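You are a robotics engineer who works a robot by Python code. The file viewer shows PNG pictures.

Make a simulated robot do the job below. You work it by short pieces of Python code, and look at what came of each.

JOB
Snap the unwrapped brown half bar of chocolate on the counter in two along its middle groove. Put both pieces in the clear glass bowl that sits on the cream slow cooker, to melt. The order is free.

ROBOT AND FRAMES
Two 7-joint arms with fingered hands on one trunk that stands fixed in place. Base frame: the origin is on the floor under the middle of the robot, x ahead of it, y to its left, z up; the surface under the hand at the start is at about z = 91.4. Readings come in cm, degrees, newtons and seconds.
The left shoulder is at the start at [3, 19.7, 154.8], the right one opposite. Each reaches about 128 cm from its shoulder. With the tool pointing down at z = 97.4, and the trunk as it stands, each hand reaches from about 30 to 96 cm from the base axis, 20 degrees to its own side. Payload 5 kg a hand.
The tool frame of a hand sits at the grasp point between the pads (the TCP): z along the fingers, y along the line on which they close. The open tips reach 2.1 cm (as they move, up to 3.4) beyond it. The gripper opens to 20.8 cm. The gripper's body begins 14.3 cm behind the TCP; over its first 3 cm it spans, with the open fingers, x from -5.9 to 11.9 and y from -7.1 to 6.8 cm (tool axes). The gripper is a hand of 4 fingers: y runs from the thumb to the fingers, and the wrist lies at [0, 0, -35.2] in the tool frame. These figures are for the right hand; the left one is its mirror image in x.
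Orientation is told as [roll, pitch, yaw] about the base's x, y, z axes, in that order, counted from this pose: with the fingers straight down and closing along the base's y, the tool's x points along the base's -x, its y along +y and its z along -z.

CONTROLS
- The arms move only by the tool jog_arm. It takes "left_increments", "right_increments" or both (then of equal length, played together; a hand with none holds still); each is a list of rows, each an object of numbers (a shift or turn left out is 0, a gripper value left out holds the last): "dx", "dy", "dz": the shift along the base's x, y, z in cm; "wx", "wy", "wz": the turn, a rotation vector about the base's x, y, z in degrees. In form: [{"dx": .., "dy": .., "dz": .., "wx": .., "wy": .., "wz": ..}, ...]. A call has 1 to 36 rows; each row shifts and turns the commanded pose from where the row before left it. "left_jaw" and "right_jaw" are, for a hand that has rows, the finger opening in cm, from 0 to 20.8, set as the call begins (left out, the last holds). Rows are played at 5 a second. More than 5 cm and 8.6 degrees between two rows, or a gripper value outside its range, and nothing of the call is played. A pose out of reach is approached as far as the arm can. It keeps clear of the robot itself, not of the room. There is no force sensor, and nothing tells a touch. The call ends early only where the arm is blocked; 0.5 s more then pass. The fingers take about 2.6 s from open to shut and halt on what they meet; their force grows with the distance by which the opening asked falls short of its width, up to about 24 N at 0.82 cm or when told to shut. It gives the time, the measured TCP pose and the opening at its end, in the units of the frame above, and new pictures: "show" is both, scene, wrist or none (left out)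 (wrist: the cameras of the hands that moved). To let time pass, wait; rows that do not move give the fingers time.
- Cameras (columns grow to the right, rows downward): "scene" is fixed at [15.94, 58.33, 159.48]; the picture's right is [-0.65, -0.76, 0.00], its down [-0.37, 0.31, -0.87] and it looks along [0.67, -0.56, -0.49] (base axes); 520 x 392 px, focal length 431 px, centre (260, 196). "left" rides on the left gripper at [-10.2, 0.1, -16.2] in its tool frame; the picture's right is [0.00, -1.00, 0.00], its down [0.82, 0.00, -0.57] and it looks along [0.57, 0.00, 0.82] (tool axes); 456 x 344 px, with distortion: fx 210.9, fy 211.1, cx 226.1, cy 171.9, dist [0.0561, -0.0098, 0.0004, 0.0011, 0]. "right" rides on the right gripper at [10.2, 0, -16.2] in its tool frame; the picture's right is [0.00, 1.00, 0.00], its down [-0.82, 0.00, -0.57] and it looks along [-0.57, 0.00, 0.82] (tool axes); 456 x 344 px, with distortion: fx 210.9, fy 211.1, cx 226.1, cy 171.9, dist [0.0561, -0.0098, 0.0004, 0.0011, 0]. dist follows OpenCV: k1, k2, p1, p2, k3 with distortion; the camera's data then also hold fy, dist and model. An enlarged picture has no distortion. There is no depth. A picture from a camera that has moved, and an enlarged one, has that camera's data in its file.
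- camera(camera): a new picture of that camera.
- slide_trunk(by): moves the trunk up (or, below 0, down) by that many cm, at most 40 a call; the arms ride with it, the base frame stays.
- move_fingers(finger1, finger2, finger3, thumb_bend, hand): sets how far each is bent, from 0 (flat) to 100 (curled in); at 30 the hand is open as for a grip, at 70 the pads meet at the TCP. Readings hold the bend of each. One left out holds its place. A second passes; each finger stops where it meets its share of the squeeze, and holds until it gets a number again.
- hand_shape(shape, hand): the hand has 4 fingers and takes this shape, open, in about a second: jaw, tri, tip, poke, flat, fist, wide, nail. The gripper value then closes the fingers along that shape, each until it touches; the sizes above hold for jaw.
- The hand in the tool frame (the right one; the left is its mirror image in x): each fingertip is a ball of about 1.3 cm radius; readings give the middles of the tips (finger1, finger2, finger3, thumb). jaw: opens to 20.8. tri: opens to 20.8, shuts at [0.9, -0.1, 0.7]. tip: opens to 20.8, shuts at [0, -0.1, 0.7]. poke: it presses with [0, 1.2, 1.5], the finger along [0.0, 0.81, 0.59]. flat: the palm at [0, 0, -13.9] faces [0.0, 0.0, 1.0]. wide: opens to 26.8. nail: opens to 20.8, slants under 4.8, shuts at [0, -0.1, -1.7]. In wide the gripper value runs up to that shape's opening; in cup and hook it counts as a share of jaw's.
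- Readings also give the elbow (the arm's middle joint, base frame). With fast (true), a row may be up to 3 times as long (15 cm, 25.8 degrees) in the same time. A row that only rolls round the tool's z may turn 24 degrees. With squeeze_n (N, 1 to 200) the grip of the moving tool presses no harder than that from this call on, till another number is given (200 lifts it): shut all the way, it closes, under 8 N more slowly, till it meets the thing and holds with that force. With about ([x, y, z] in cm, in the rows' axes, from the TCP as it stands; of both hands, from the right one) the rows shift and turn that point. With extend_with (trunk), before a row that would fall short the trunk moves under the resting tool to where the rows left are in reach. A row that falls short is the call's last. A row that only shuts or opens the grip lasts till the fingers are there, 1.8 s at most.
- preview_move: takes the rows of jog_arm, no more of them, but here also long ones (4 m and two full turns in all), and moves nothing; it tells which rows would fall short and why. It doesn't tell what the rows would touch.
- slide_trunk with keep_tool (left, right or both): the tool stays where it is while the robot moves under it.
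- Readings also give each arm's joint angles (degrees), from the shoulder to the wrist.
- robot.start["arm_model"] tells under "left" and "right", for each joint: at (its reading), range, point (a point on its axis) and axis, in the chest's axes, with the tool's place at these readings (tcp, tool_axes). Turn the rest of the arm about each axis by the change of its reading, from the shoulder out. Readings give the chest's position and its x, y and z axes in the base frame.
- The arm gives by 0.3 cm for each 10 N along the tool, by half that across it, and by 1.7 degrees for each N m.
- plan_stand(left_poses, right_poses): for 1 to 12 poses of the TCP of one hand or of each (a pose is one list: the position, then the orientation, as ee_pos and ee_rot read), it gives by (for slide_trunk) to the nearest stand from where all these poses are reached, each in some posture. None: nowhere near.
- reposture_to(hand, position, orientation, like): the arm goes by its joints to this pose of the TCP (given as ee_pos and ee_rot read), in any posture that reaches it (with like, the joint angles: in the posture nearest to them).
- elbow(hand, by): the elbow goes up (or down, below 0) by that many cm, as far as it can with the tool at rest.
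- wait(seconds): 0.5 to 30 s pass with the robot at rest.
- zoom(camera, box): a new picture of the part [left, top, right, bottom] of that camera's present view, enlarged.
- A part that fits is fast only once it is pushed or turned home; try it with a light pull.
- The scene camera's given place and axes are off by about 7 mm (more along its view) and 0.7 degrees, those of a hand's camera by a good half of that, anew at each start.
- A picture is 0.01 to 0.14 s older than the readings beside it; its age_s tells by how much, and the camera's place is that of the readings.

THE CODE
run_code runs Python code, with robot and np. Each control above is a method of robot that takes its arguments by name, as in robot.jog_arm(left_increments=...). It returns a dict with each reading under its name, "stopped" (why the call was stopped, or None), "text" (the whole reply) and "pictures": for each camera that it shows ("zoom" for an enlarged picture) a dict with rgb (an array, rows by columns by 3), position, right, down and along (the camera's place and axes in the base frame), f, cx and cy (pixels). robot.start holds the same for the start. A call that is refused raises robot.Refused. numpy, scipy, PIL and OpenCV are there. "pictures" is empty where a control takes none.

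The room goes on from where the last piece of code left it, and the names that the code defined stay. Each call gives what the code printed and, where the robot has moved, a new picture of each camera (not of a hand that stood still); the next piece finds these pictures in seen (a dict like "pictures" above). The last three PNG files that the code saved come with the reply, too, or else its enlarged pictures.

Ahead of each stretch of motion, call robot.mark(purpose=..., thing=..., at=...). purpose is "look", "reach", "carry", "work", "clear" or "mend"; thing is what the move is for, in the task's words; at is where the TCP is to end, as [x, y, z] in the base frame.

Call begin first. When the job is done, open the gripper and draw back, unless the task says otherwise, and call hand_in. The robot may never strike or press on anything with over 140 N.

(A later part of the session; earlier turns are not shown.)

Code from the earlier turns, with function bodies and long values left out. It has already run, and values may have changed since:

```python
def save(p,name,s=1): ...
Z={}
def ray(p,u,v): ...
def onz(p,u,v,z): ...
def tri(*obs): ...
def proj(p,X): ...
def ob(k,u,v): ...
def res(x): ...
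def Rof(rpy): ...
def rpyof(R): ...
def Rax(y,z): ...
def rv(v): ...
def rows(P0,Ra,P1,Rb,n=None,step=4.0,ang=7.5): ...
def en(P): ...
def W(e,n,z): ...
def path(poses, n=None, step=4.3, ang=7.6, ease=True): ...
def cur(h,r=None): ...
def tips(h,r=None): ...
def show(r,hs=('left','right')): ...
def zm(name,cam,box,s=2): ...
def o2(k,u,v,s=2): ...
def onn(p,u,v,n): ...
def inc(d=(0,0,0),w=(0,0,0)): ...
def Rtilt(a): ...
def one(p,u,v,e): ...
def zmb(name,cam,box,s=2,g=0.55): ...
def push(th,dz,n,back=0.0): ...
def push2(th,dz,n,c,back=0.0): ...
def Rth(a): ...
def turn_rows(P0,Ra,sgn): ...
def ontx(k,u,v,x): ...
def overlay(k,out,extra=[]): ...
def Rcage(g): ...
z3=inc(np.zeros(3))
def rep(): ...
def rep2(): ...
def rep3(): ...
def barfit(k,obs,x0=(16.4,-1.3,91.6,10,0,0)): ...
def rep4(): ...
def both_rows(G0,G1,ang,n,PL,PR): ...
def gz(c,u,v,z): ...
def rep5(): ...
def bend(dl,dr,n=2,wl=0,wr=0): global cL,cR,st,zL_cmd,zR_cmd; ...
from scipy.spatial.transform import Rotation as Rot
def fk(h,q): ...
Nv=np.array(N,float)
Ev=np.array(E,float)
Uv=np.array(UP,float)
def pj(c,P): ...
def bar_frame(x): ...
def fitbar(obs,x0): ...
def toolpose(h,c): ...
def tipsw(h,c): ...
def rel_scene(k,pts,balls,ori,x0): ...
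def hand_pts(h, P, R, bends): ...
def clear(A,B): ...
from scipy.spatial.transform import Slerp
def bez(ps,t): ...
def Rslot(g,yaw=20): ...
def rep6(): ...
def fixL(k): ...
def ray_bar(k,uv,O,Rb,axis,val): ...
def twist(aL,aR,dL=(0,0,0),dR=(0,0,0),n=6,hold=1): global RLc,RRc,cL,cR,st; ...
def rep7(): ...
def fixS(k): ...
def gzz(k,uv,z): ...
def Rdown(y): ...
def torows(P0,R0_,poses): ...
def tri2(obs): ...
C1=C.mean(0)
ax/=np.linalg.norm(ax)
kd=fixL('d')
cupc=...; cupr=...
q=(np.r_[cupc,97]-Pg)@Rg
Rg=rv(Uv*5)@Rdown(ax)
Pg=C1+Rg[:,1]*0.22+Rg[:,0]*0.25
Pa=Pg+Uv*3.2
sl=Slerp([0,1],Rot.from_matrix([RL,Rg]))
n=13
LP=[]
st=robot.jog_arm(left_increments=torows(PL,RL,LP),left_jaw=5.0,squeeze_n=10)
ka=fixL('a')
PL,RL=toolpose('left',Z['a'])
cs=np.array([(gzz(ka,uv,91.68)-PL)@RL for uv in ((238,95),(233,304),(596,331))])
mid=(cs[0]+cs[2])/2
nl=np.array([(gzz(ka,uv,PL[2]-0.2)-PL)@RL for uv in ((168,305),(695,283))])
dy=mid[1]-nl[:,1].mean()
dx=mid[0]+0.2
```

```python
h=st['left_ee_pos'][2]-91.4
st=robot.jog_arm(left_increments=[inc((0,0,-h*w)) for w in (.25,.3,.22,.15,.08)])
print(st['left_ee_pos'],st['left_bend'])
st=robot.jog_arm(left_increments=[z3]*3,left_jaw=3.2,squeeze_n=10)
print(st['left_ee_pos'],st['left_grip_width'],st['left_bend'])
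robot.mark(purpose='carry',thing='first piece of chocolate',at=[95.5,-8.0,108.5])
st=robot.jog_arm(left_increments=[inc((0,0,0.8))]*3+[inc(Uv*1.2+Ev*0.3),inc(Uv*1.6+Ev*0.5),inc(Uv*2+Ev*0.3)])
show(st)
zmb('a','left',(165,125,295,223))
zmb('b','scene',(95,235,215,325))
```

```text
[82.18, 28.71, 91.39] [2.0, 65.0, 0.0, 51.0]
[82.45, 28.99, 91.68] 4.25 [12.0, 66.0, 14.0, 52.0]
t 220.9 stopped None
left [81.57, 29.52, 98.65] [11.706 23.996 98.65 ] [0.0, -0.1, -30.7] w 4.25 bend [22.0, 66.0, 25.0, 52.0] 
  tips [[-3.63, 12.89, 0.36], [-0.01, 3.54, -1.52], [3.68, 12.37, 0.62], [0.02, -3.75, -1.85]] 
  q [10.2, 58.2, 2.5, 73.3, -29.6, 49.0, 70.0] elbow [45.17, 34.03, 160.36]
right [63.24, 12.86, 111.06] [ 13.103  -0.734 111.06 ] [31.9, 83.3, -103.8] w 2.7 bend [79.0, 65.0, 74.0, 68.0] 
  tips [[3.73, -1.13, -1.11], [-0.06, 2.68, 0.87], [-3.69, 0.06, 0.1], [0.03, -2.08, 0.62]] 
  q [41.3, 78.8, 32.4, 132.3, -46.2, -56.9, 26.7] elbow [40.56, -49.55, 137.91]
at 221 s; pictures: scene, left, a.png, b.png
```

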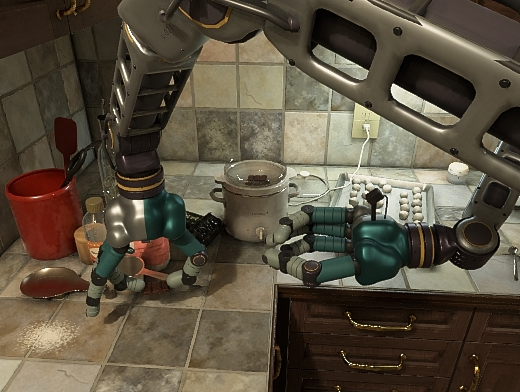

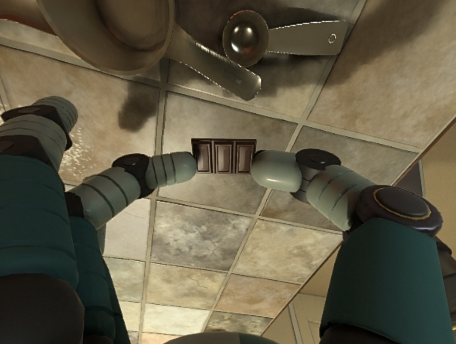

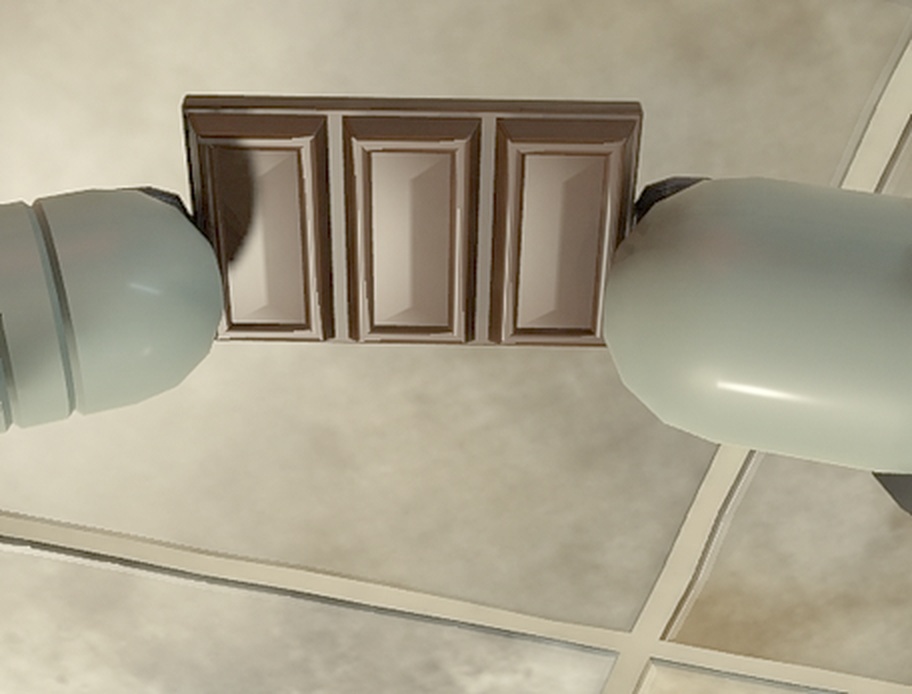

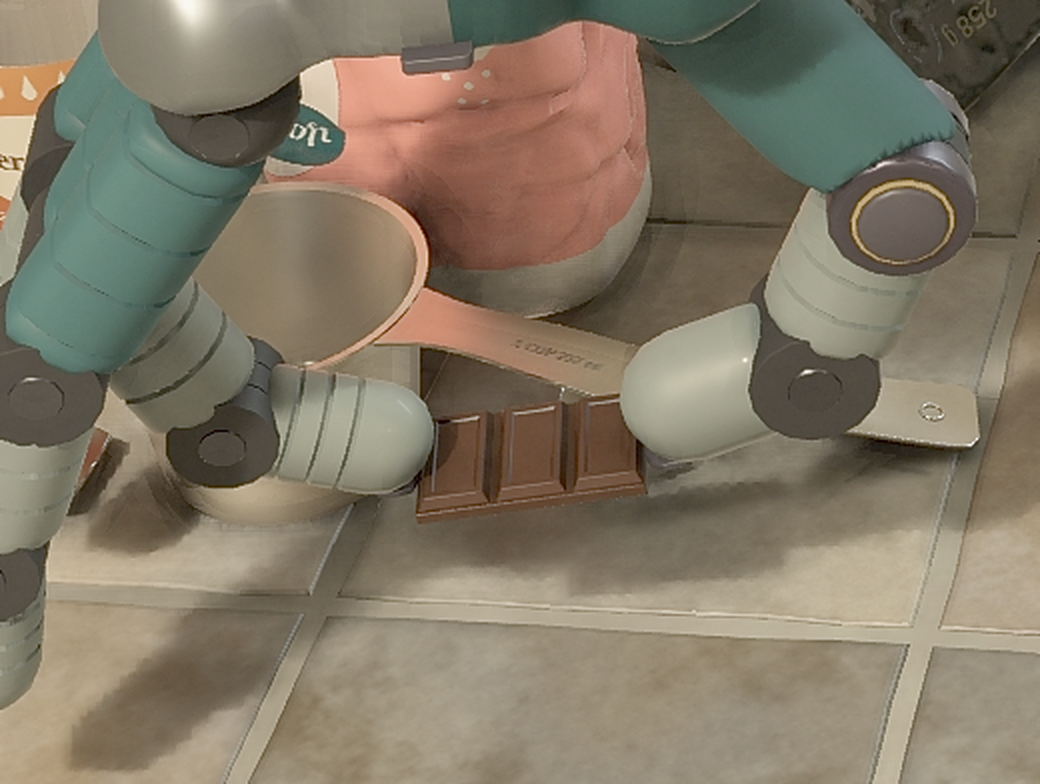

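```python
def Rlean(az_y,az_lean,tilt):
    y=np.array([np.cos(np.radians(az_y)),np.sin(np.radians(az_y)),0]); o=np.array([np.cos(np.radians(az_lean)),np.sin(np.radians(az_lean)),0])
    return rv(np.cross(-Uv,o)*tilt)@Rdown(y)
Rbw=Rlean(-17,-17,17); print(Rbw.round(2))
PL,RL=cur('left'); Pb=np.array([95.0,-7.5,117.5])
sl=Slerp([0,1],Rot.from_matrix([RL,Rbw])); n=22; LP=[]
for i in range(1,n+1):
    t=i/n; u=t*t*(3-2*t)*0.75+0.25*t; ur=np.clip((u-0.12)/0.88,0,1)
    LP.append((bez([PL,np.array([79.5,29,120.]),np.array([84,6,123.]),Pb],u),sl(ur).as_matrix()))
PR,RR=cur('right'); HR=hand_pts('right',PR,RR,[79,65,74,68])
obst={'bag':(100.5,24.8,7,111),'cup':(94.7,30.6,4.6,97.5),'oil':(105.4,33.6,4,122),'syrup':(103,37,4,112),'cooker':(96,-8.5,13,109.8)}
def cyl(H,o):
    r=np.hypot(H[0][:,0]-o[0],H[0][:,1]-o[1])-o[2]; h=H[0][:,2]-o[3]
    return (np.hypot(np.maximum(r,0),np.maximum(h,0))-H[1]).min()
for P,R in LP[::2]+LP[-1:]:
    H=hand_pts('left',P,R,[26,62,26,55]); print(P.round(1),{k:round(float(cyl(H,o)),1) for k,o in obst.items()},round(clear(H,HR),1))
Lr=torows(PL,RL,LP); print(max(np.linalg.norm([r['wx'],r['wy'],r['wz']]) for r in Lr),max(np.linalg.norm([r['dx'],r['dy'],r['dz']]) for r in Lr))
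print(robot.preview_move(left_increments=Lr+[inc((3,-1,-9))])['text'])
```

```text
[[ 0.29  0.91  0.28]
 [ 0.96 -0.28 -0.09]
 [-0.    0.29 -0.96]]
[81.5 29.5 99.7] {'bag': 4.1, 'cup': 2.8, 'oil': 9.5, 'syrup': 6.5, 'cooker': 18.9} 12.4
[ 81.2  29.1 103. ] {'bag': 6.6, 'cup': 4.7, 'oil': 9.7, 'syrup': 6.7, 'cooker': 19.9} 11.0
[ 81.1  27.8 107.3] {'bag': 6.0, 'cup': 8.2, 'oil': 9.0, 'syrup': 6.4, 'cooker': 20.3} 9.8
[ 81.3  25.1 111.7] {'bag': 2.3, 'cup': 12.9, 'oil': 7.7, 'syrup': 6.4, 'cooker': 20.0} 9.3
[ 82.   21.1 115.5] {'bag': 3.7, 'cup': 16.8, 'oil': 8.4, 'syrup': 9.7, 'cooker': 17.9} 9.2
[ 83.4  15.9 118.1] {'bag': 6.6, 'cup': 20.1, 'oil': 10.0, 'syrup': 12.4, 'cooker': 14.6} 9.7
[ 85.4  10.1 119.6] {'bag': 8.7, 'cup': 23.7, 'oil': 13.6, 'syrup': 17.9, 'cooker': 10.3} 10.0
[ 87.8   4.3 119.9] {'bag': 12.4, 'cup': 28.4, 'oil': 19.6, 'syrup': 24.5, 'cooker': 7.2} 11.4
[ 90.3  -0.6 119.4] {'bag': 17.5, 'cup': 32.1, 'oil': 25.9, 'syrup': 30.8, 'cooker': 5.0} 13.7
[ 92.7  -4.4 118.6] {'bag': 22.2, 'cup': 33.7, 'oil': 30.9, 'syrup': 35.9, 'cooker': 4.1} 16.3
[ 94.5  -6.9 117.8] {'bag': 24.0, 'cup': 34.7, 'oil': 33.6, 'syrup': 39.2, 'cooker': 3.2} 18.3
[ 95.   -7.5 117.5] {'bag': 24.3, 'cup': 35.0, 'oil': 34.0, 'syrup': 39.6, 'cooker': 2.9} 18.9
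5.5183539435585205 3.171924357842163
every row is in reach
left fingertips at the last pose, as now bent (base frame): [[108.8, -15.6, 111.8], [100.8, -9.3, 110.9], [110.5, -8.4, 111.5], [94.1, -7.3, 109.1]]
at 221 s; pictures: scene
```

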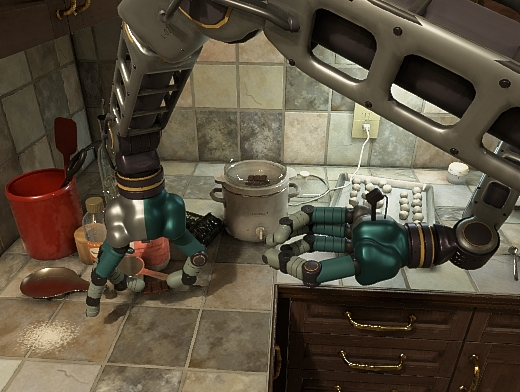

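```python
LP=[]
for i in range(1,n+1):
    t=i/n; u=t*t*(3-2*t)*0.75+0.25*t; ur=np.clip((u-0.15)/0.85,0,1)
    LP.append((bez([PL,np.array([78.5,29,123.]),np.array([83,6,123.]),Pb],u),sl(ur).as_matrix()))
st=robot.jog_arm(left_increments=torows(PL,RL,LP))
show(st)
zmb('a','left',(110,10,340,184))
zmb('b','scene',(195,115,325,213))
```

```text
t 226.4 stopped None
left [95.09, -7.45, 117.49] [-23.85    7.104 117.49 ] [16.9, 0.2, -107.0] w 4.25 bend [24.0, 66.0, 26.0, 52.0] 
  tips [[-3.69, 12.61, 0.53], [-0.01, 3.54, -1.52], [3.68, 12.37, 0.62], [0.02, -3.75, -1.85]] 
  q [-9.2, 64.6, 19.2, 55.1, -44.3, 56.8, 19.5] elbow [47.31, 17.66, 161.38]
right [63.2, 12.67, 111.08] [ 12.998  -0.898 111.08 ] [31.7, 83.4, -103.8] w 2.7 bend [79.0, 65.0, 74.0, 68.0] 
  tips [[3.73, -1.13, -1.11], [-0.06, 2.68, 0.87], [-3.69, 0.06, 0.1], [0.03, -2.08, 0.62]] 
  q [41.3, 78.7, 32.5, 132.5, -46.1, -56.9, 26.6] elbow [40.56, -49.55, 137.91]
at 226 s; pictures: scene, left, a.png, b.png
```

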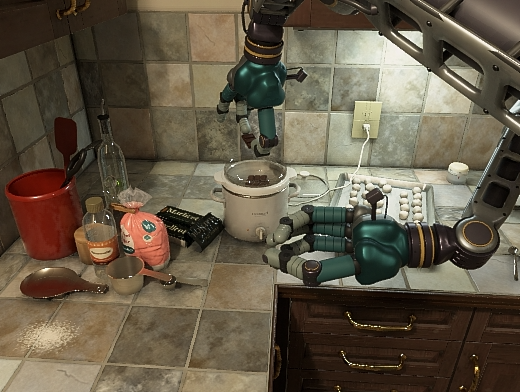

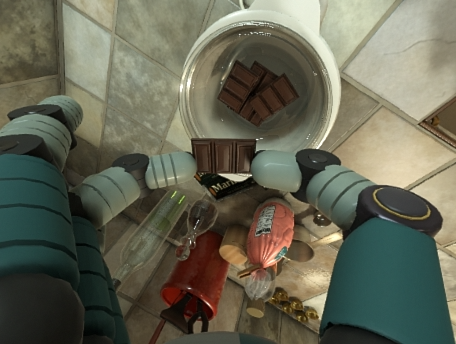

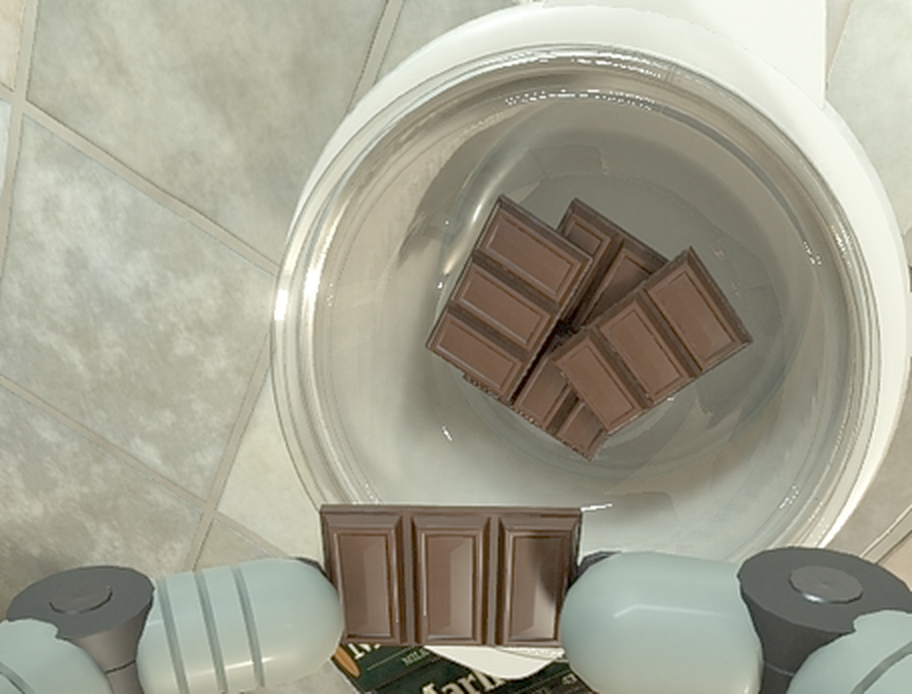

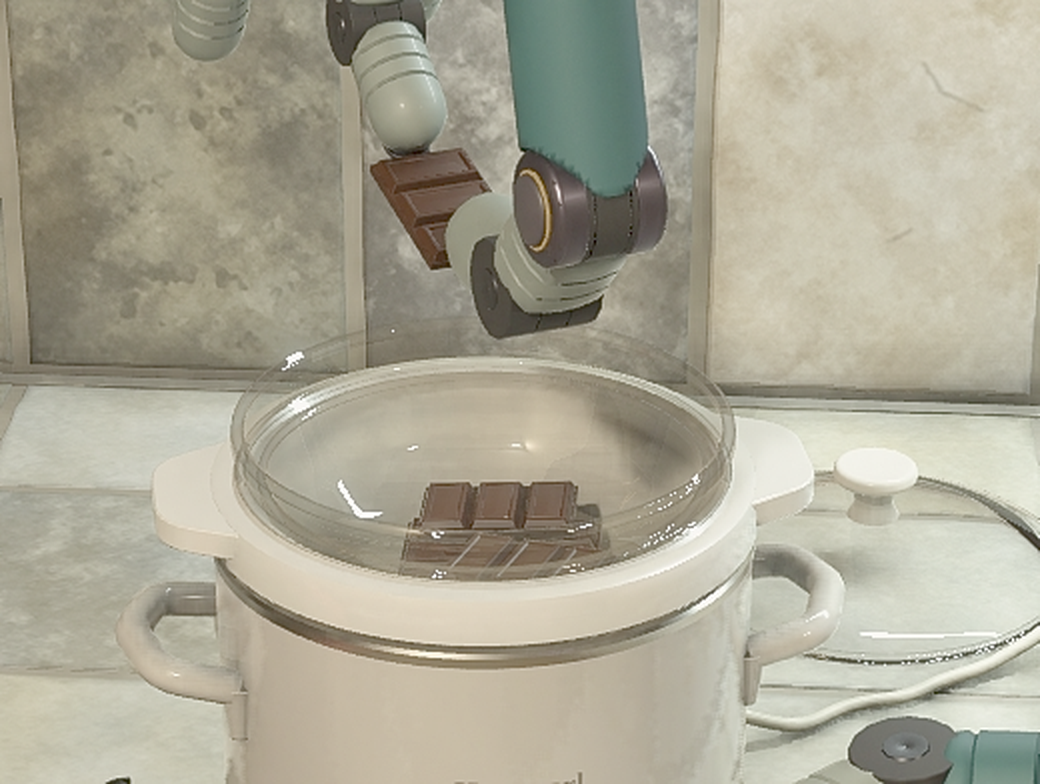

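```python
ka=fixL('a')
rimL=[(273,320),(283,420),(318,502),(300,215),(345,150),(430,80),(560,46),(690,68),(790,135),(860,240),(878,350),(860,470),(820,540)]
rimS=[(232,430),(255,480),(330,522),(485,541),(630,522),(712,475),(735,425),(700,372),(620,335),(480,318),(340,338),(265,378)]
def circ(k,pts,z):
    Pp=np.array([gzz(k,uv,z) for uv in pts]); A=np.c_[2*Pp[:,:2],np.ones(len(Pp))]; sol=np.linalg.lstsq(A,(Pp[:,:2]**2).sum(1),rcond=None)[0]
    r=np.sqrt(sol[2]+sol[:2]@sol[:2]); return sol[:2].round(2),r.round(2),np.std(np.linalg.norm(Pp[:,:2]-sol[:2],axis=1)).round(2)
for z in (108,108.5,109,109.5,110): print(z,circ(ka,rimL,z),circ('b',rimS,z))
for z in (101,102,103,104,105):
    a1=np.array([gzz(ka,uv,z) for uv in ((500,196),(592,259),(510,406),(426,345))]); a2=np.array([gzz(ka,uv,z) for uv in ((692,247),(752,341),(606,436),(549,353))])
    print(z,np.linalg.norm(a1-np.roll(a1,-1,0),axis=1).round(2),np.linalg.norm(a2-np.roll(a2,-1,0),axis=1).round(2),a1.mean(0).round(1),a2.mean(0).round(1))
# held piece in the scene zoom, to see that camera's offset
PL,RL=cur('left'); print('piece corners predicted',[ (pj(Z['b'],PL+RL@np.array(p))[0]*2).round() for p in ((1.5,2.6,-.3),(-1.9,2.6,-.3),(1.5,-2.8,0))])
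print('thumb k1',((gzz(ka,(822,584),0)*0)).round())
def ray_tool(k,uv,axis,val):
    c=Z[k]; P,R=toolpose('left',Z['a']); d=np.array(c['along'])+np.array(c['right'])*(uv[0]/2-c['cx'])/c['f']+np.array(c['down'])*(uv[1]/2-c['cy'])/c['f']
    p=(np.array(c['position'])-P)@R; d=d@R; return p+d*(val-p[axis])/d[axis]
print('thumb k1',ray_tool(ka,(822,584),0,-1.8).round(2),'finger k1',ray_tool(ka,(80,595),0,-1.5).round(2))
```

```text
108 (array([94.76, -8.1 ]), np.float64(9.23), np.float64(0.04)) (array([ 99.39, -10.57]), np.float64(8.86), np.float64(0.13))
108.5 (array([94.61, -8.25]), np.float64(9.05), np.float64(0.04)) (array([98.58, -9.9 ]), np.float64(8.77), np.float64(0.12))
109 (array([94.47, -8.4 ]), np.float64(8.86), np.float64(0.04)) (array([97.77, -9.23]), np.float64(8.69), np.float64(0.12))
109.5 (array([94.32, -8.55]), np.float64(8.68), np.float64(0.04)) (array([96.96, -8.56]), np.float64(8.6), np.float64(0.12))
110 (array([94.17, -8.69]), np.float64(8.49), np.float64(0.04)) (array([96.15, -7.9 ]), np.float64(8.51), np.float64(0.12))
101 [3.87 6.25 4.06 6.07] [3.85 6.23 3.88 6.14] [ 97.5 -10.2 101. ] [ 92.6  -7.6 101. ]
102 [3.75 6.05 3.93 5.88] [3.73 6.04 3.76 5.95] [ 97.2 -10.4 102. ] [ 92.5  -7.9 102. ]
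103 [3.63 5.86 3.81 5.69] [3.61 5.85 3.64 5.76] [ 96.8 -10.5 103. ] [ 92.3  -8.1 103. ]
104 [3.51 5.66 3.68 5.5 ] [3.49 5.65 3.52 5.57] [ 96.5 -10.7 104. ] [ 92.2  -8.3 104. ]
105 [3.39 5.47 3.55 5.31] [3.37 5.46 3.4  5.37] [ 96.2 -10.9 105. ] [ 92.   -8.6 105. ]
piece corners predicted [array([421., 176.]), array([518., 162.]), array([482., 287.])]
thumb k1 [0. 0. 0.]
thumb k1 [-1.8  -6.9  -2.94] finger k1 [-1.5   6.91 -2.84]
at 226 s; pictures: none, as the robot has not moved
```

```python
BC=np.array([94.4,-8.7,109.6]); oo=np.array([np.cos(np.radians(-17)),np.sin(np.radians(-17)),0])
PL,RL=cur('left'); Pr=BC+oo*2.7; Pr[2]=109.7
n=9; LP=[]
for i in range(1,n+1):
    t=i/n; u=t*t*(3-2*t); LP.append((bez([PL,Pr+Uv*5,Pr],u),RL))
st=robot.jog_arm(left_increments=torows(PL,RL,LP))
show(st)
zmb('a','left',(100,30,370,235))
zmb('b','scene',(205,135,310,214))
```

```text
t 228.6 stopped None
left [96.92, -9.67, 109.66] [-26.711   6.803 109.66 ] [16.9, 0.2, -107.0] w 4.25 bend [24.0, 66.0, 26.0, 52.0] 
  tips [[-3.69, 12.61, 0.53], [-0.01, 3.54, -1.52], [3.68, 12.37, 0.62], [0.02, -3.75, -1.85]] 
  q [-9.4, 73.0, 19.0, 48.3, -46.0, 54.9, 19.1] elbow [49.2, 14.49, 154.94]
right [63.19, 12.67, 111.08] [ 13.005  -0.905 111.08 ] [31.7, 83.4, -103.8] w 2.7 bend [79.0, 65.0, 74.0, 68.0] 
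  tips [[3.73, -1.13, -1.11], [-0.06, 2.68, 0.87], [-3.69, 0.06, 0.1], [0.03, -2.08, 0.62]] 
  q [41.3, 78.6, 32.6, 132.6, -46.0, -56.9, 26.5] elbow [40.56, -49.55, 137.91]
at 229 s; pictures: scene, left, a.png, b.png
```

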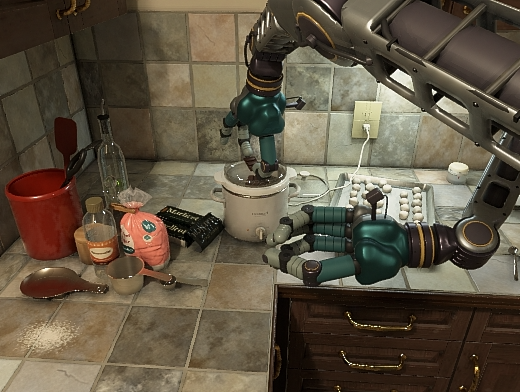

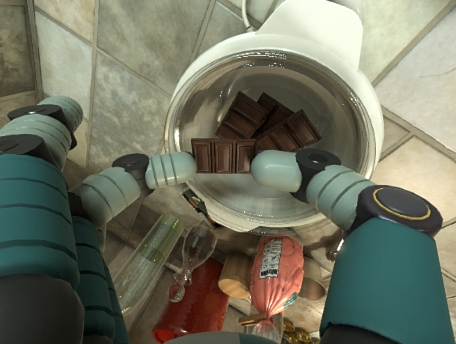

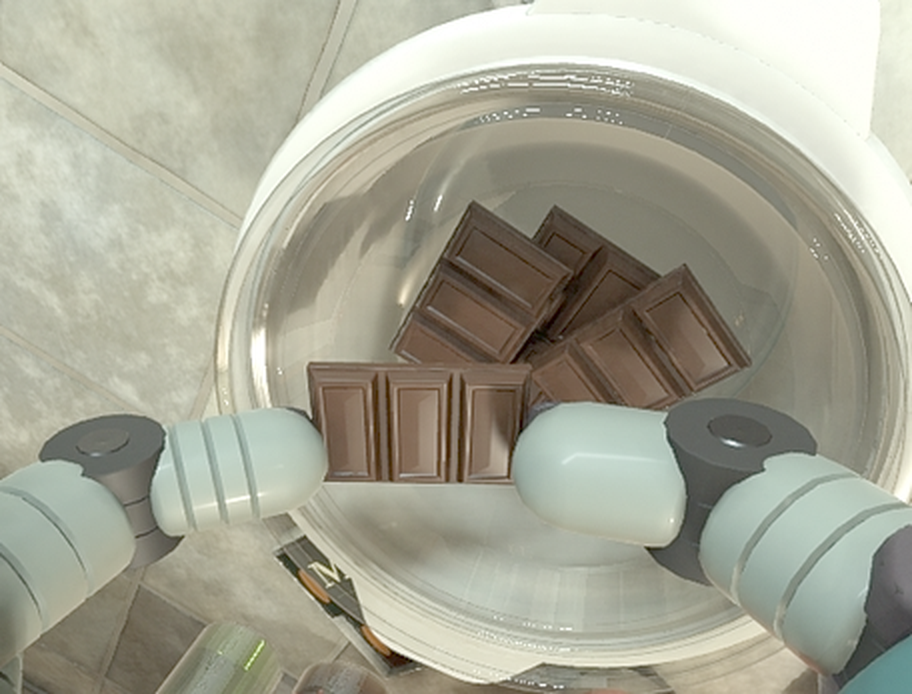

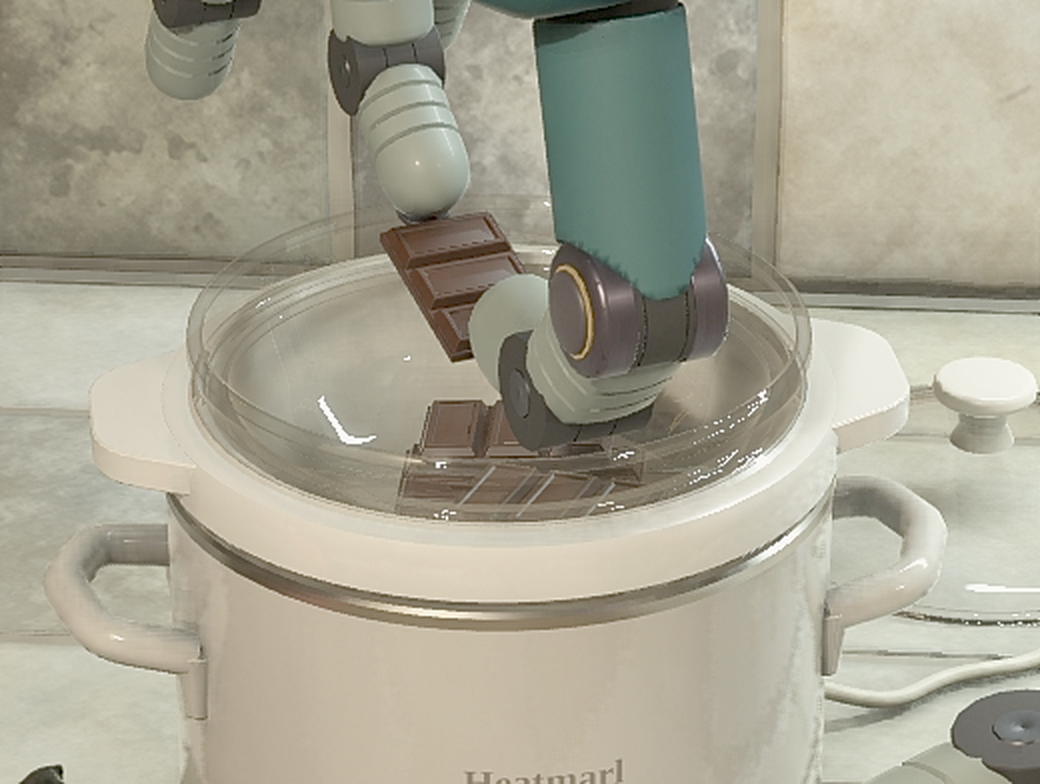

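```python
robot.mark(purpose='clear',thing='first piece of chocolate',at=[96.0,-9.3,117.0])
st=robot.jog_arm(left_increments=[z3,z3,inc(Uv*0.5),inc(Uv*1.2),inc(Uv*2-oo*0.2),inc(Uv*2-oo*0.4),inc(Uv*1.6-oo*0.4)],left_jaw=5.2)
show(st)
zmb('a','left',(140,10,370,184))
zmb('b','scene',(205,135,310,214))
```

```text
t 231.1 stopped None
left [96.26, -9.34, 117.05] [-26.009   6.576 117.05 ] [17.0, 0.2, -106.9] w 5.22 bend [0.0, 63.0, 0.0, 48.0] 
  tips [[-3.7, 16.45, -1.98], [-0.02, 3.94, -1.05], [3.7, 16.37, -1.99], [-0.01, -4.04, -1.53]] 
  q [-10.5, 67.5, 19.4, 50.4, -44.2, 58.4, 18.8] elbow [48.1, 15.59, 159.38]
right [63.18, 12.66, 111.07] [ 13.005  -0.919 111.07 ] [31.7, 83.4, -103.8] w 2.7 bend [79.0, 65.0, 74.0, 68.0] 
  tips [[3.73, -1.13, -1.11], [-0.06, 2.68, 0.87], [-3.69, 0.06, 0.1], [0.03, -2.08, 0.62]] 
  q [41.3, 78.7, 32.6, 132.5, -46.0, -56.9, 26.6] elbow [40.56, -49.55, 137.91]
at 231 s; pictures: scene, left, a.png, b.png
```

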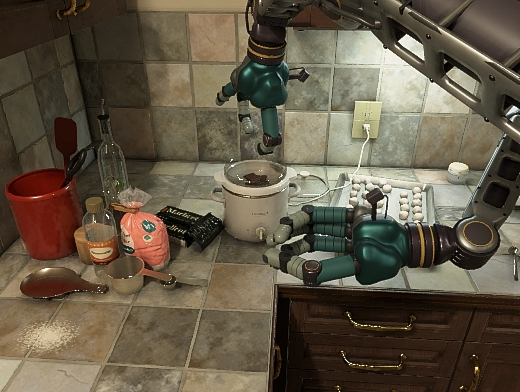

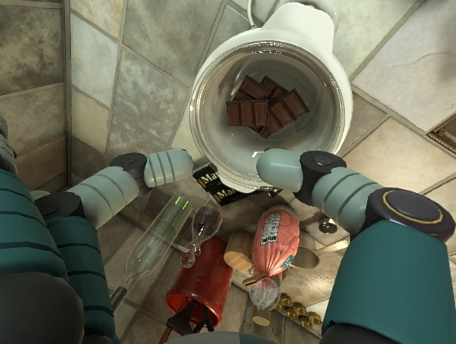

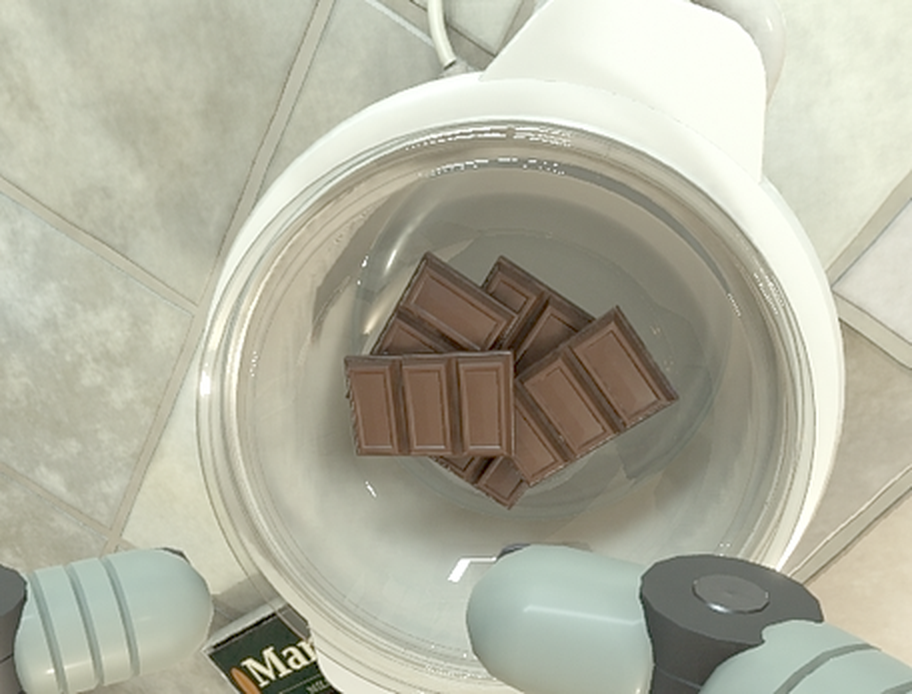

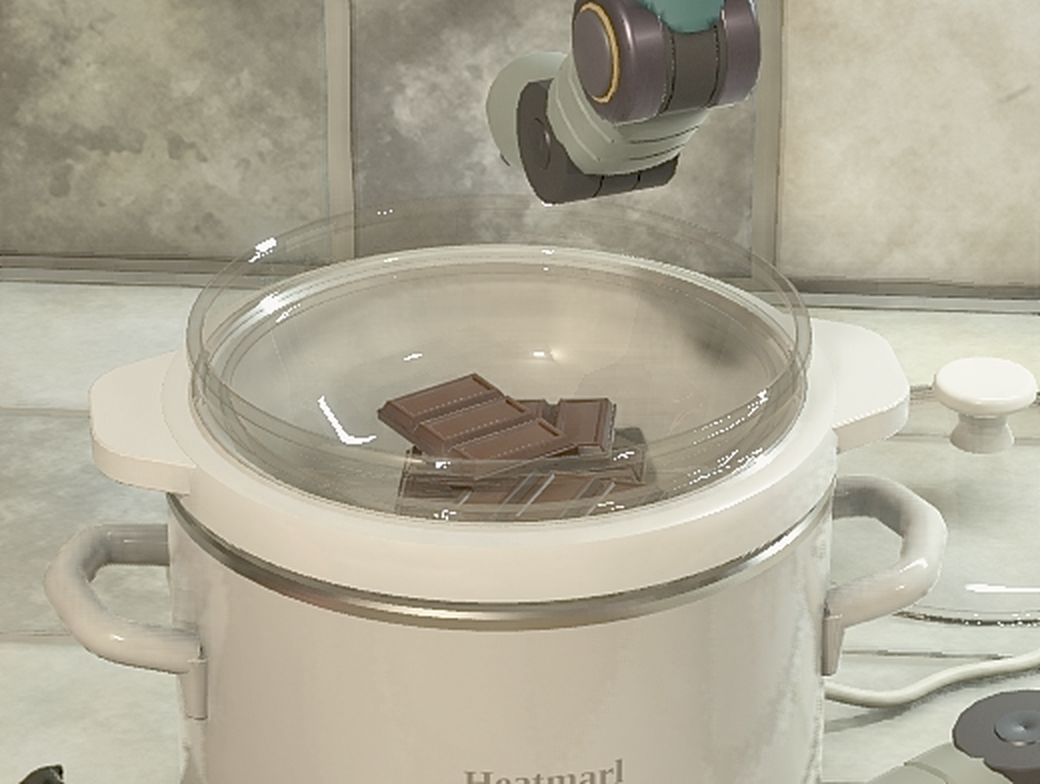

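```python
zmb('a','right',(20,0,230,159))
C2=np.array([80.4,65.3,93.05])
PL,RL=cur('left')
def plan2(az_y,tilt,az_lean=94.5,h=6):
    Rg=Rlean(az_y,az_lean,tilt); Pg=C2+Uv*0.9-Rg[:,2]*0.7
    Pa=Pg-Rg[:,2]*h
    return Rg,Pg,Pa
def yawlerp(a0,l0,t0,a1,l1,t1,u):
    v=(1-u)*t0*np.array([np.cos(np.radians(l0)),np.sin(np.radians(l0))])+u*t1*np.array([np.cos(np.radians(l1)),np.sin(np.radians(l1))])
    return Rlean(a0+(a1-a0)*u,np.degrees(np.arctan2(v[1],v[0])),np.linalg.norm(v))
for az in (184.5,172):
    Rg,Pg,Pa=plan2(az,25)
    n=34; LP=[]
    for i in range(1,n+1):
        t=i/n; u=t*t*(3-2*t)*0.6+0.4*t; ur=t*t*(3-2*t)*0.35+0.65*t
        LP.append((bez([PL,np.array([78,2,125.]),np.array([70,52,120.]),Pa],u),yawlerp(-17,-17,17,az,94.5,25,ur)))
    Lr=torows(PL,RL,LP); print(az,max(np.linalg.norm([r['wx'],r['wy'],r['wz']]) for r in Lr),max(np.linalg.norm([r['dx'],r['dy'],r['dz']]) for r in Lr))
    print(robot.preview_move(left_increments=Lr+[inc(Pg-Pa)])['text'])
```

```text
184.5 6.945852066885691 3.6109702502013414
every row is in reach
left fingertips at the last pose, as now bent (base frame): [[63.6, 66.4, 97.9], [76.3, 64.4, 95.5], [64.1, 59.7, 94.7], [84.2, 64.8, 95.9]]
172 6.521032319304592 3.6109702502013414
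every row is in reach
left fingertips at the last pose, as now bent (base frame): [[64.5, 69.6, 99.3], [76.3, 65.2, 95.8], [63.4, 63.0, 96.3], [84.2, 64.0, 95.5]]
at 231 s; pictures: scene, a.png
```

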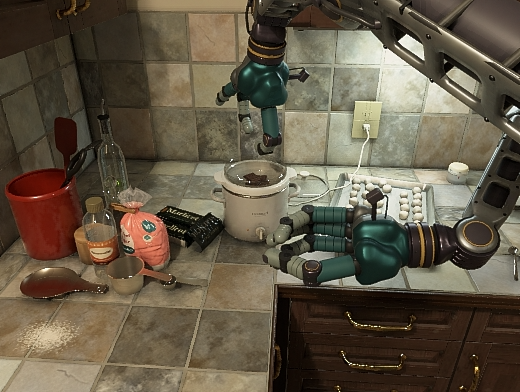

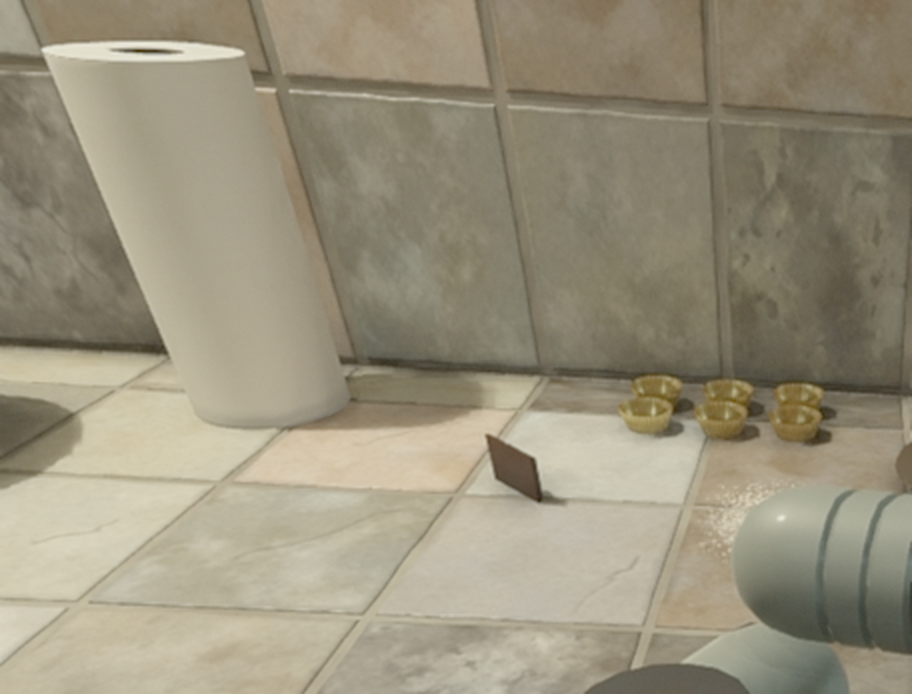

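```python
cups=[gzz('a',uv,91.4) for uv in ((647,430),(721,434),(797,438))]; tow=gzz('a',(270,412),91.4); print(np.round(cups,1),tow.round(1))
def hand_pts2(h,P,R,bends):
    H=hand_pts(h,P,R,bends); ex=[];rr=[]
    for xx in (-3.7,3.7):
        ch=np.array([[16.4,-2],[15.3,-5.3],[12.5,-9.5],[4.5,-14]])
        for a_,b_ in zip(ch[:-1],ch[1:]):
            for t in np.linspace(0,1,4):
                p=a_+(b_-a_)*t; ex.append(P+R@np.array([xx,p[0],p[1]])); rr.append(1.6)
    return np.r_[H[0],ex],np.r_[H[1],rr]
obst.update(towel=(tow[0],tow[1],7,120),cup1=(cups[0][0],cups[0][1],2.2,93.6),crock=(121,42.7,9,125))
Rg,Pg,Pa=plan2(184.5,25,h=5.5)
n=32; LP=[]
for i in range(1,n+1):
    t=i/n; u=t*t*(3-2*t)*0.65+0.35*t; ur=t*t*(3-2*t)*0.3+0.7*t
    LP.append((bez([PL,np.array([80,2,128.]),np.array([76,52,122.]),Pa],u),yawlerp(-17,-17,17,184.5,94.5,25,ur)))
PR,RR=cur('right'); HR=hand_pts('right',PR,RR,[79,65,74,68])
mins={}
for P,R in LP:
    for b in ([26,30,26,30],[26,65,26,65]):
        H=hand_pts2('left',P,R,b)
        for k,o in obst.items(): mins[k]=min(mins.get(k,99),round(float(cyl(H,o)),1))
        mins['right']=min(mins.get('right',99),round(float(clear(H,HR)),1))
        m=np.array([en(p)[1] for p in H[0]])+H[1]>34; mins['cab']=min(mins.get('cab',99),round(float((143-H[0][m,2]-H[1][m]).min()),1) if m.any() else 99)
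print(mins)
Lr=torows(PL,RL,LP); print(max(np.linalg.norm([r['wx'],r['wy'],r['wz']]) for r in Lr),max(np.linalg.norm([r['dx'],r['dy'],r['dz']]) for r in Lr))
print(robot.preview_move(left_increments=Lr)['text'])
```

```text
[[ 93.2  68.7  91.4]
 [ 97.4  64.4  91.4]
 [101.8  60.   91.4]] [71.9 89.7 91.4]
{'bag': 9.9, 'cup': 13.8, 'oil': 9.2, 'syrup': 11.2, 'cooker': 2.2, 'towel': 15.1, 'cup1': 4.5, 'crock': 20.9, 'right': 10.0, 'cab': -5.7}
7.222979337146724 3.9052728349289465
every row is in reach
left fingertips at the last pose, as now bent (base frame): [[63.7, 64.1, 102.8], [76.4, 62.1, 100.5], [64.3, 57.4, 99.7], [84.4, 62.5, 100.8]]
at 231 s; pictures: scene
```

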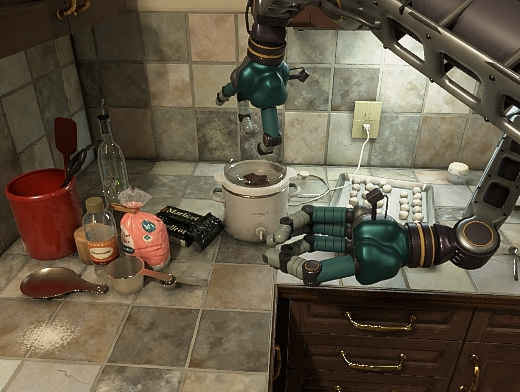

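```python
print('wall',np.round(en(gzz('a',(540,376),91.4)),1))
LP=[]
for i in range(1,n+1):
    t=i/n; u=t*t*(3-2*t)*0.65+0.35*t; ur=t*t*(3-2*t)*0.3+0.7*t; ut=min(1,ur*1.15)
    R=yawlerp(-17,-17,17,184.5,94.5,25,ur)
    LP.append((bez([PL,np.array([80,2,128.]),np.array([74,48,116.]),Pa],u),R))
mins={}
for P,R in LP:
    for b in ([26,30,26,30],[26,65,26,65]):
        H=hand_pts2('left',P,R,b)
        H=(np.r_[H[0],[P-R[:,2]*35.2]],np.r_[H[1],7.0])
        for k,o in obst.items(): mins[k]=min(mins.get(k,99),round(float(cyl(H,o)),1))
        mins['right']=min(mins.get('right',99),round(float(clear(H,HR)),1))
        nn=np.array([en(p)[1] for p in H[0]]); dd=np.hypot(np.maximum(40-nn,0),np.maximum(143-H[0][:,2],0))-H[1]; mins['cab']=min(mins.get('cab',99),round(float(dd.min()),1))
print(mins)
Lr=torows(PL,RL,LP); pv=robot.preview_move(left_increments=Lr)['text']; print(pv)
if min(mins.values())>2 and 'every row is in reach' in pv:
    robot.mark(purpose='reach',thing='second piece of chocolate',at=[float(v) for v in Pg])
    st=robot.hand_shape(shape='tip',hand='left')
    st=robot.jog_arm(left_increments=Lr,left_jaw=3.0,squeeze_n=10)
    show(st)
    zmb('a','left',(165,100,295,198))
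```

```text
wall [42.3 71.1 91.4]
{'bag': 9.9, 'cup': 11.4, 'oil': 9.3, 'syrup': 11.5, 'cooker': 2.2, 'towel': 15.7, 'cup1': 4.5, 'crock': 21.7, 'right': 9.2, 'cab': 2.1}
every row is in reach
left fingertips at the last pose, as now bent (base frame): [[63.8, 64.1, 102.8], [76.5, 62.1, 100.5], [64.3, 57.4, 99.7], [84.4, 62.5, 100.8]]
t 239.0 stopped None
left [80.32, 62.99, 99.5] [36.057 46.993 99.5  ] [0.0, -24.6, 94.5] w 2.97 bend [0.0, 64.0, 0.0, 64.0] 
  tips [[-3.67, 16.4, -1.89], [0.01, 2.81, 0.91], [3.7, 16.37, -1.99], [-0.01, -3.14, 0.57]] 
  q [1.3, 68.4, -44.7, 61.2, -3.0, 44.8, 170.5] elbow [48.64, 28.24, 155.07]
right [63.23, 12.74, 110.92] [ 13.026  -0.827 110.92 ] [31.9, 83.3, -103.6] w 2.7 bend [79.0, 65.0, 74.0, 68.0] 
  tips [[3.73, -1.13, -1.11], [-0.06, 2.68, 0.87], [-3.69, 0.06, 0.1], [0.03, -2.08, 0.62]] 
  q [41.4, 78.9, 32.4, 132.4, -46.4, -56.9, 26.6] elbow [40.56, -49.55, 137.91]
at 239 s; pictures: scene, left, a.png
```

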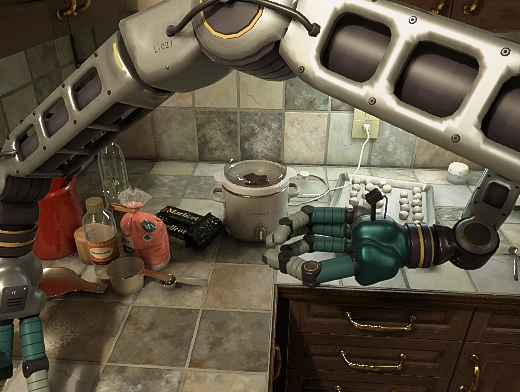

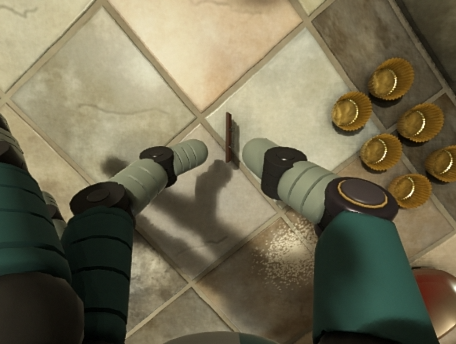

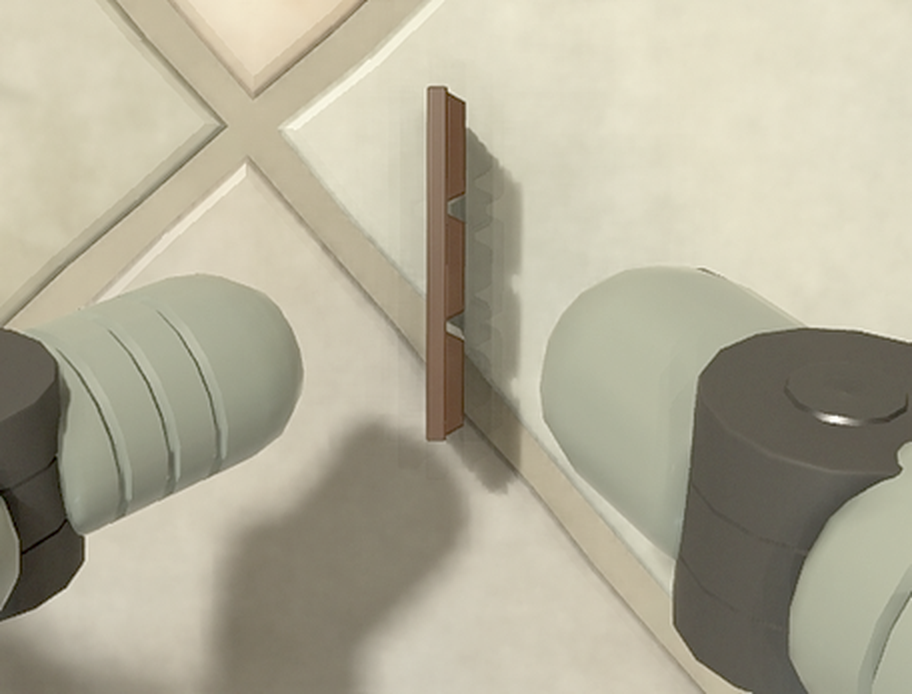

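```python
ka=fixL('a'); PLc_,RLc_=toolpose('left',Z['a'])
e1=gzz(ka,(447,87),94.75); e2=gzz(ka,(447,440),94.75); print(e1.round(2),e2.round(2),np.linalg.norm(e1-e2).round(2))
top=(e1+e2)/2; pin=top-Uv*0.95
Pg2=pin-RLc_@np.array([0,-0.15,0.75]); d=Pg2-PLc_; print(Pg2.round(2),d.round(2),(d@RLc_).round(2))
n=8; LP=[]; PL,RL=cur('left'); dy=RL[:,1]*(d@RL[:,1])
for i in range(1,n+1):
    t=i/n; u=t*t*(3-2*t); LP.append((PL+dy*min(1,2*u)+(d-dy)*u,RL))
Lr=torows(PL,RL,LP); pv=robot.preview_move(left_increments=Lr)['text']; print(pv)
if 'every row is in reach' in pv and abs(np.linalg.norm(e1-e2)-5.4)<0.4:
    st=robot.jog_arm(left_increments=Lr,left_jaw=2.4)
    show(st); zmb('a','left',(165,100,295,198))
```

```text
[80.51 67.44 94.75] [80.98 61.98 94.75] 5.48
[80.62 64.39 94.48] [ 0.25  1.45 -4.92] [ 0.74 -0.36  5.07]
every row is in reach
left fingertips at the last pose, as now bent (base frame): [[64.0, 65.5, 97.8], [77.7, 64.4, 93.7], [64.5, 58.8, 94.8], [83.6, 64.8, 94.0]]
t 241.9 stopped None
left [80.5, 64.37, 94.66] [36.896 48.103 94.66 ] [-0.1, -25.0, 94.4] w 2.24 bend [0.0, 66.0, 0.0, 66.0] 
  tips [[-3.73, 16.43, -2.0], [0.02, 2.44, 0.89], [3.7, 16.37, -1.99], [0.03, -2.71, 0.58]] 
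  q [1.7, 75.5, -52.1, 57.1, 8.7, 43.8, 165.2] elbow [50.11, 27.29, 149.78]
right [63.2, 12.73, 110.94] [ 13.04   -0.855 110.94 ] [31.9, 83.3, -103.6] w 2.7 bend [79.0, 65.0, 74.0, 68.0] 
  tips [[3.73, -1.13, -1.11], [-0.06, 2.68, 0.87], [-3.69, 0.06, 0.1], [0.03, -2.08, 0.62]] 
  q [41.3, 78.6, 32.5, 132.6, -46.1, -56.9, 26.6] elbow [40.56, -49.55, 137.91]
at 242 s; pictures: scene, left, a.png
```

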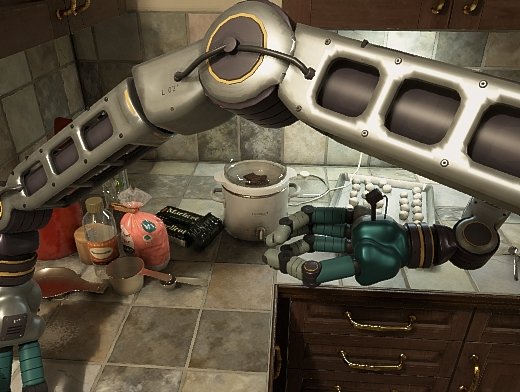

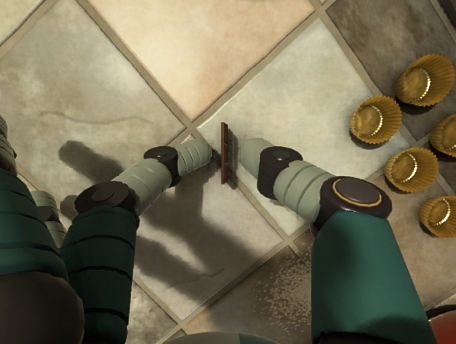

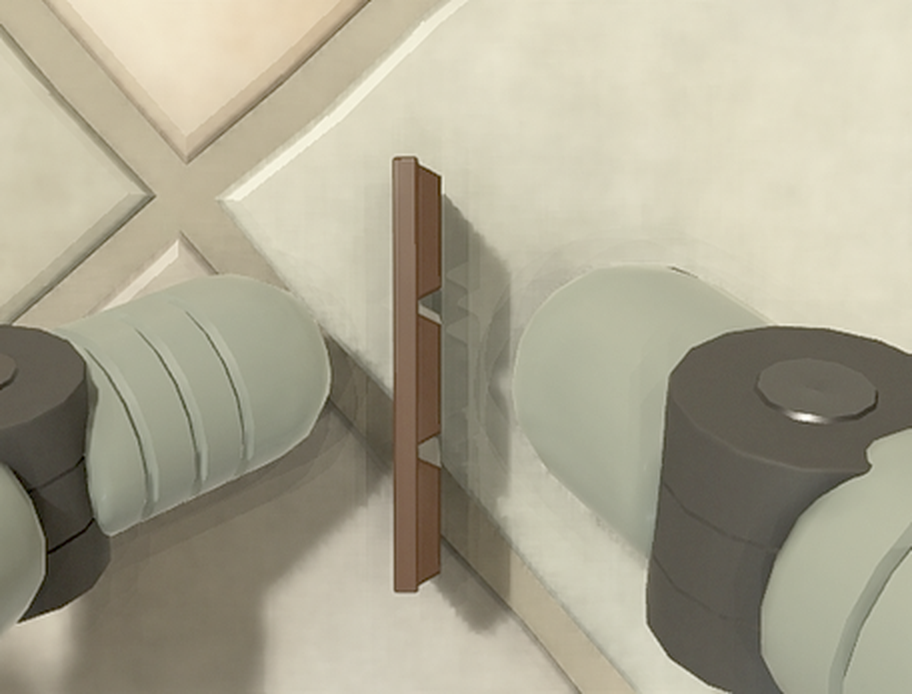

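```python
st=robot.jog_arm(left_increments=[inc(-Uv*0.3),z3,z3,z3],left_jaw=0,squeeze_n=10)
print(st['left_ee_pos'],st['left_grip_width'],st['left_bend'])
robot.mark(purpose='carry',thing='second piece of chocolate',at=[93.8,-8.5,110.5])
st=robot.jog_arm(left_increments=[inc(Uv*0.8),inc(Uv*1.2-Nv*0.3),inc(Uv*1.6-Nv*0.8),inc(Uv*1.8-Nv*1.2)])
show(st); zmb('a','left',(165,100,295,198))
```

```text
[80.51, 64.08, 94.21] 0.12 [1.0, 70.0, 0.0, 69.0]
t 244.5 stopped None
left [78.85, 62.66, 99.52] [36.874 45.727 99.52 ] [-0.3, -25.1, 94.6] w 0.2 bend [25.0, 70.0, 25.0, 69.0] 
  tips [[-3.72, 12.4, 0.68], [0.0, 1.28, 0.79], [3.7, 12.57, 0.63], [-0.04, -1.73, 0.55]] 
  q [-3.4, 70.1, -53.4, 65.6, 8.2, 42.3, 164.2] elbow [49.06, 25.44, 155.42]
right [63.23, 12.72, 110.9] [ 13.012  -0.841 110.9  ] [31.8, 83.3, -103.8] w 2.7 bend [79.0, 65.0, 74.0, 68.0] 
  tips [[3.73, -1.13, -1.11], [-0.06, 2.68, 0.87], [-3.69, 0.06, 0.1], [0.03, -2.08, 0.62]] 
  q [41.4, 78.7, 32.5, 132.5, -46.1, -56.9, 26.6] elbow [40.56, -49.55, 137.91]
at 244 s; pictures: scene, left, a.png
```

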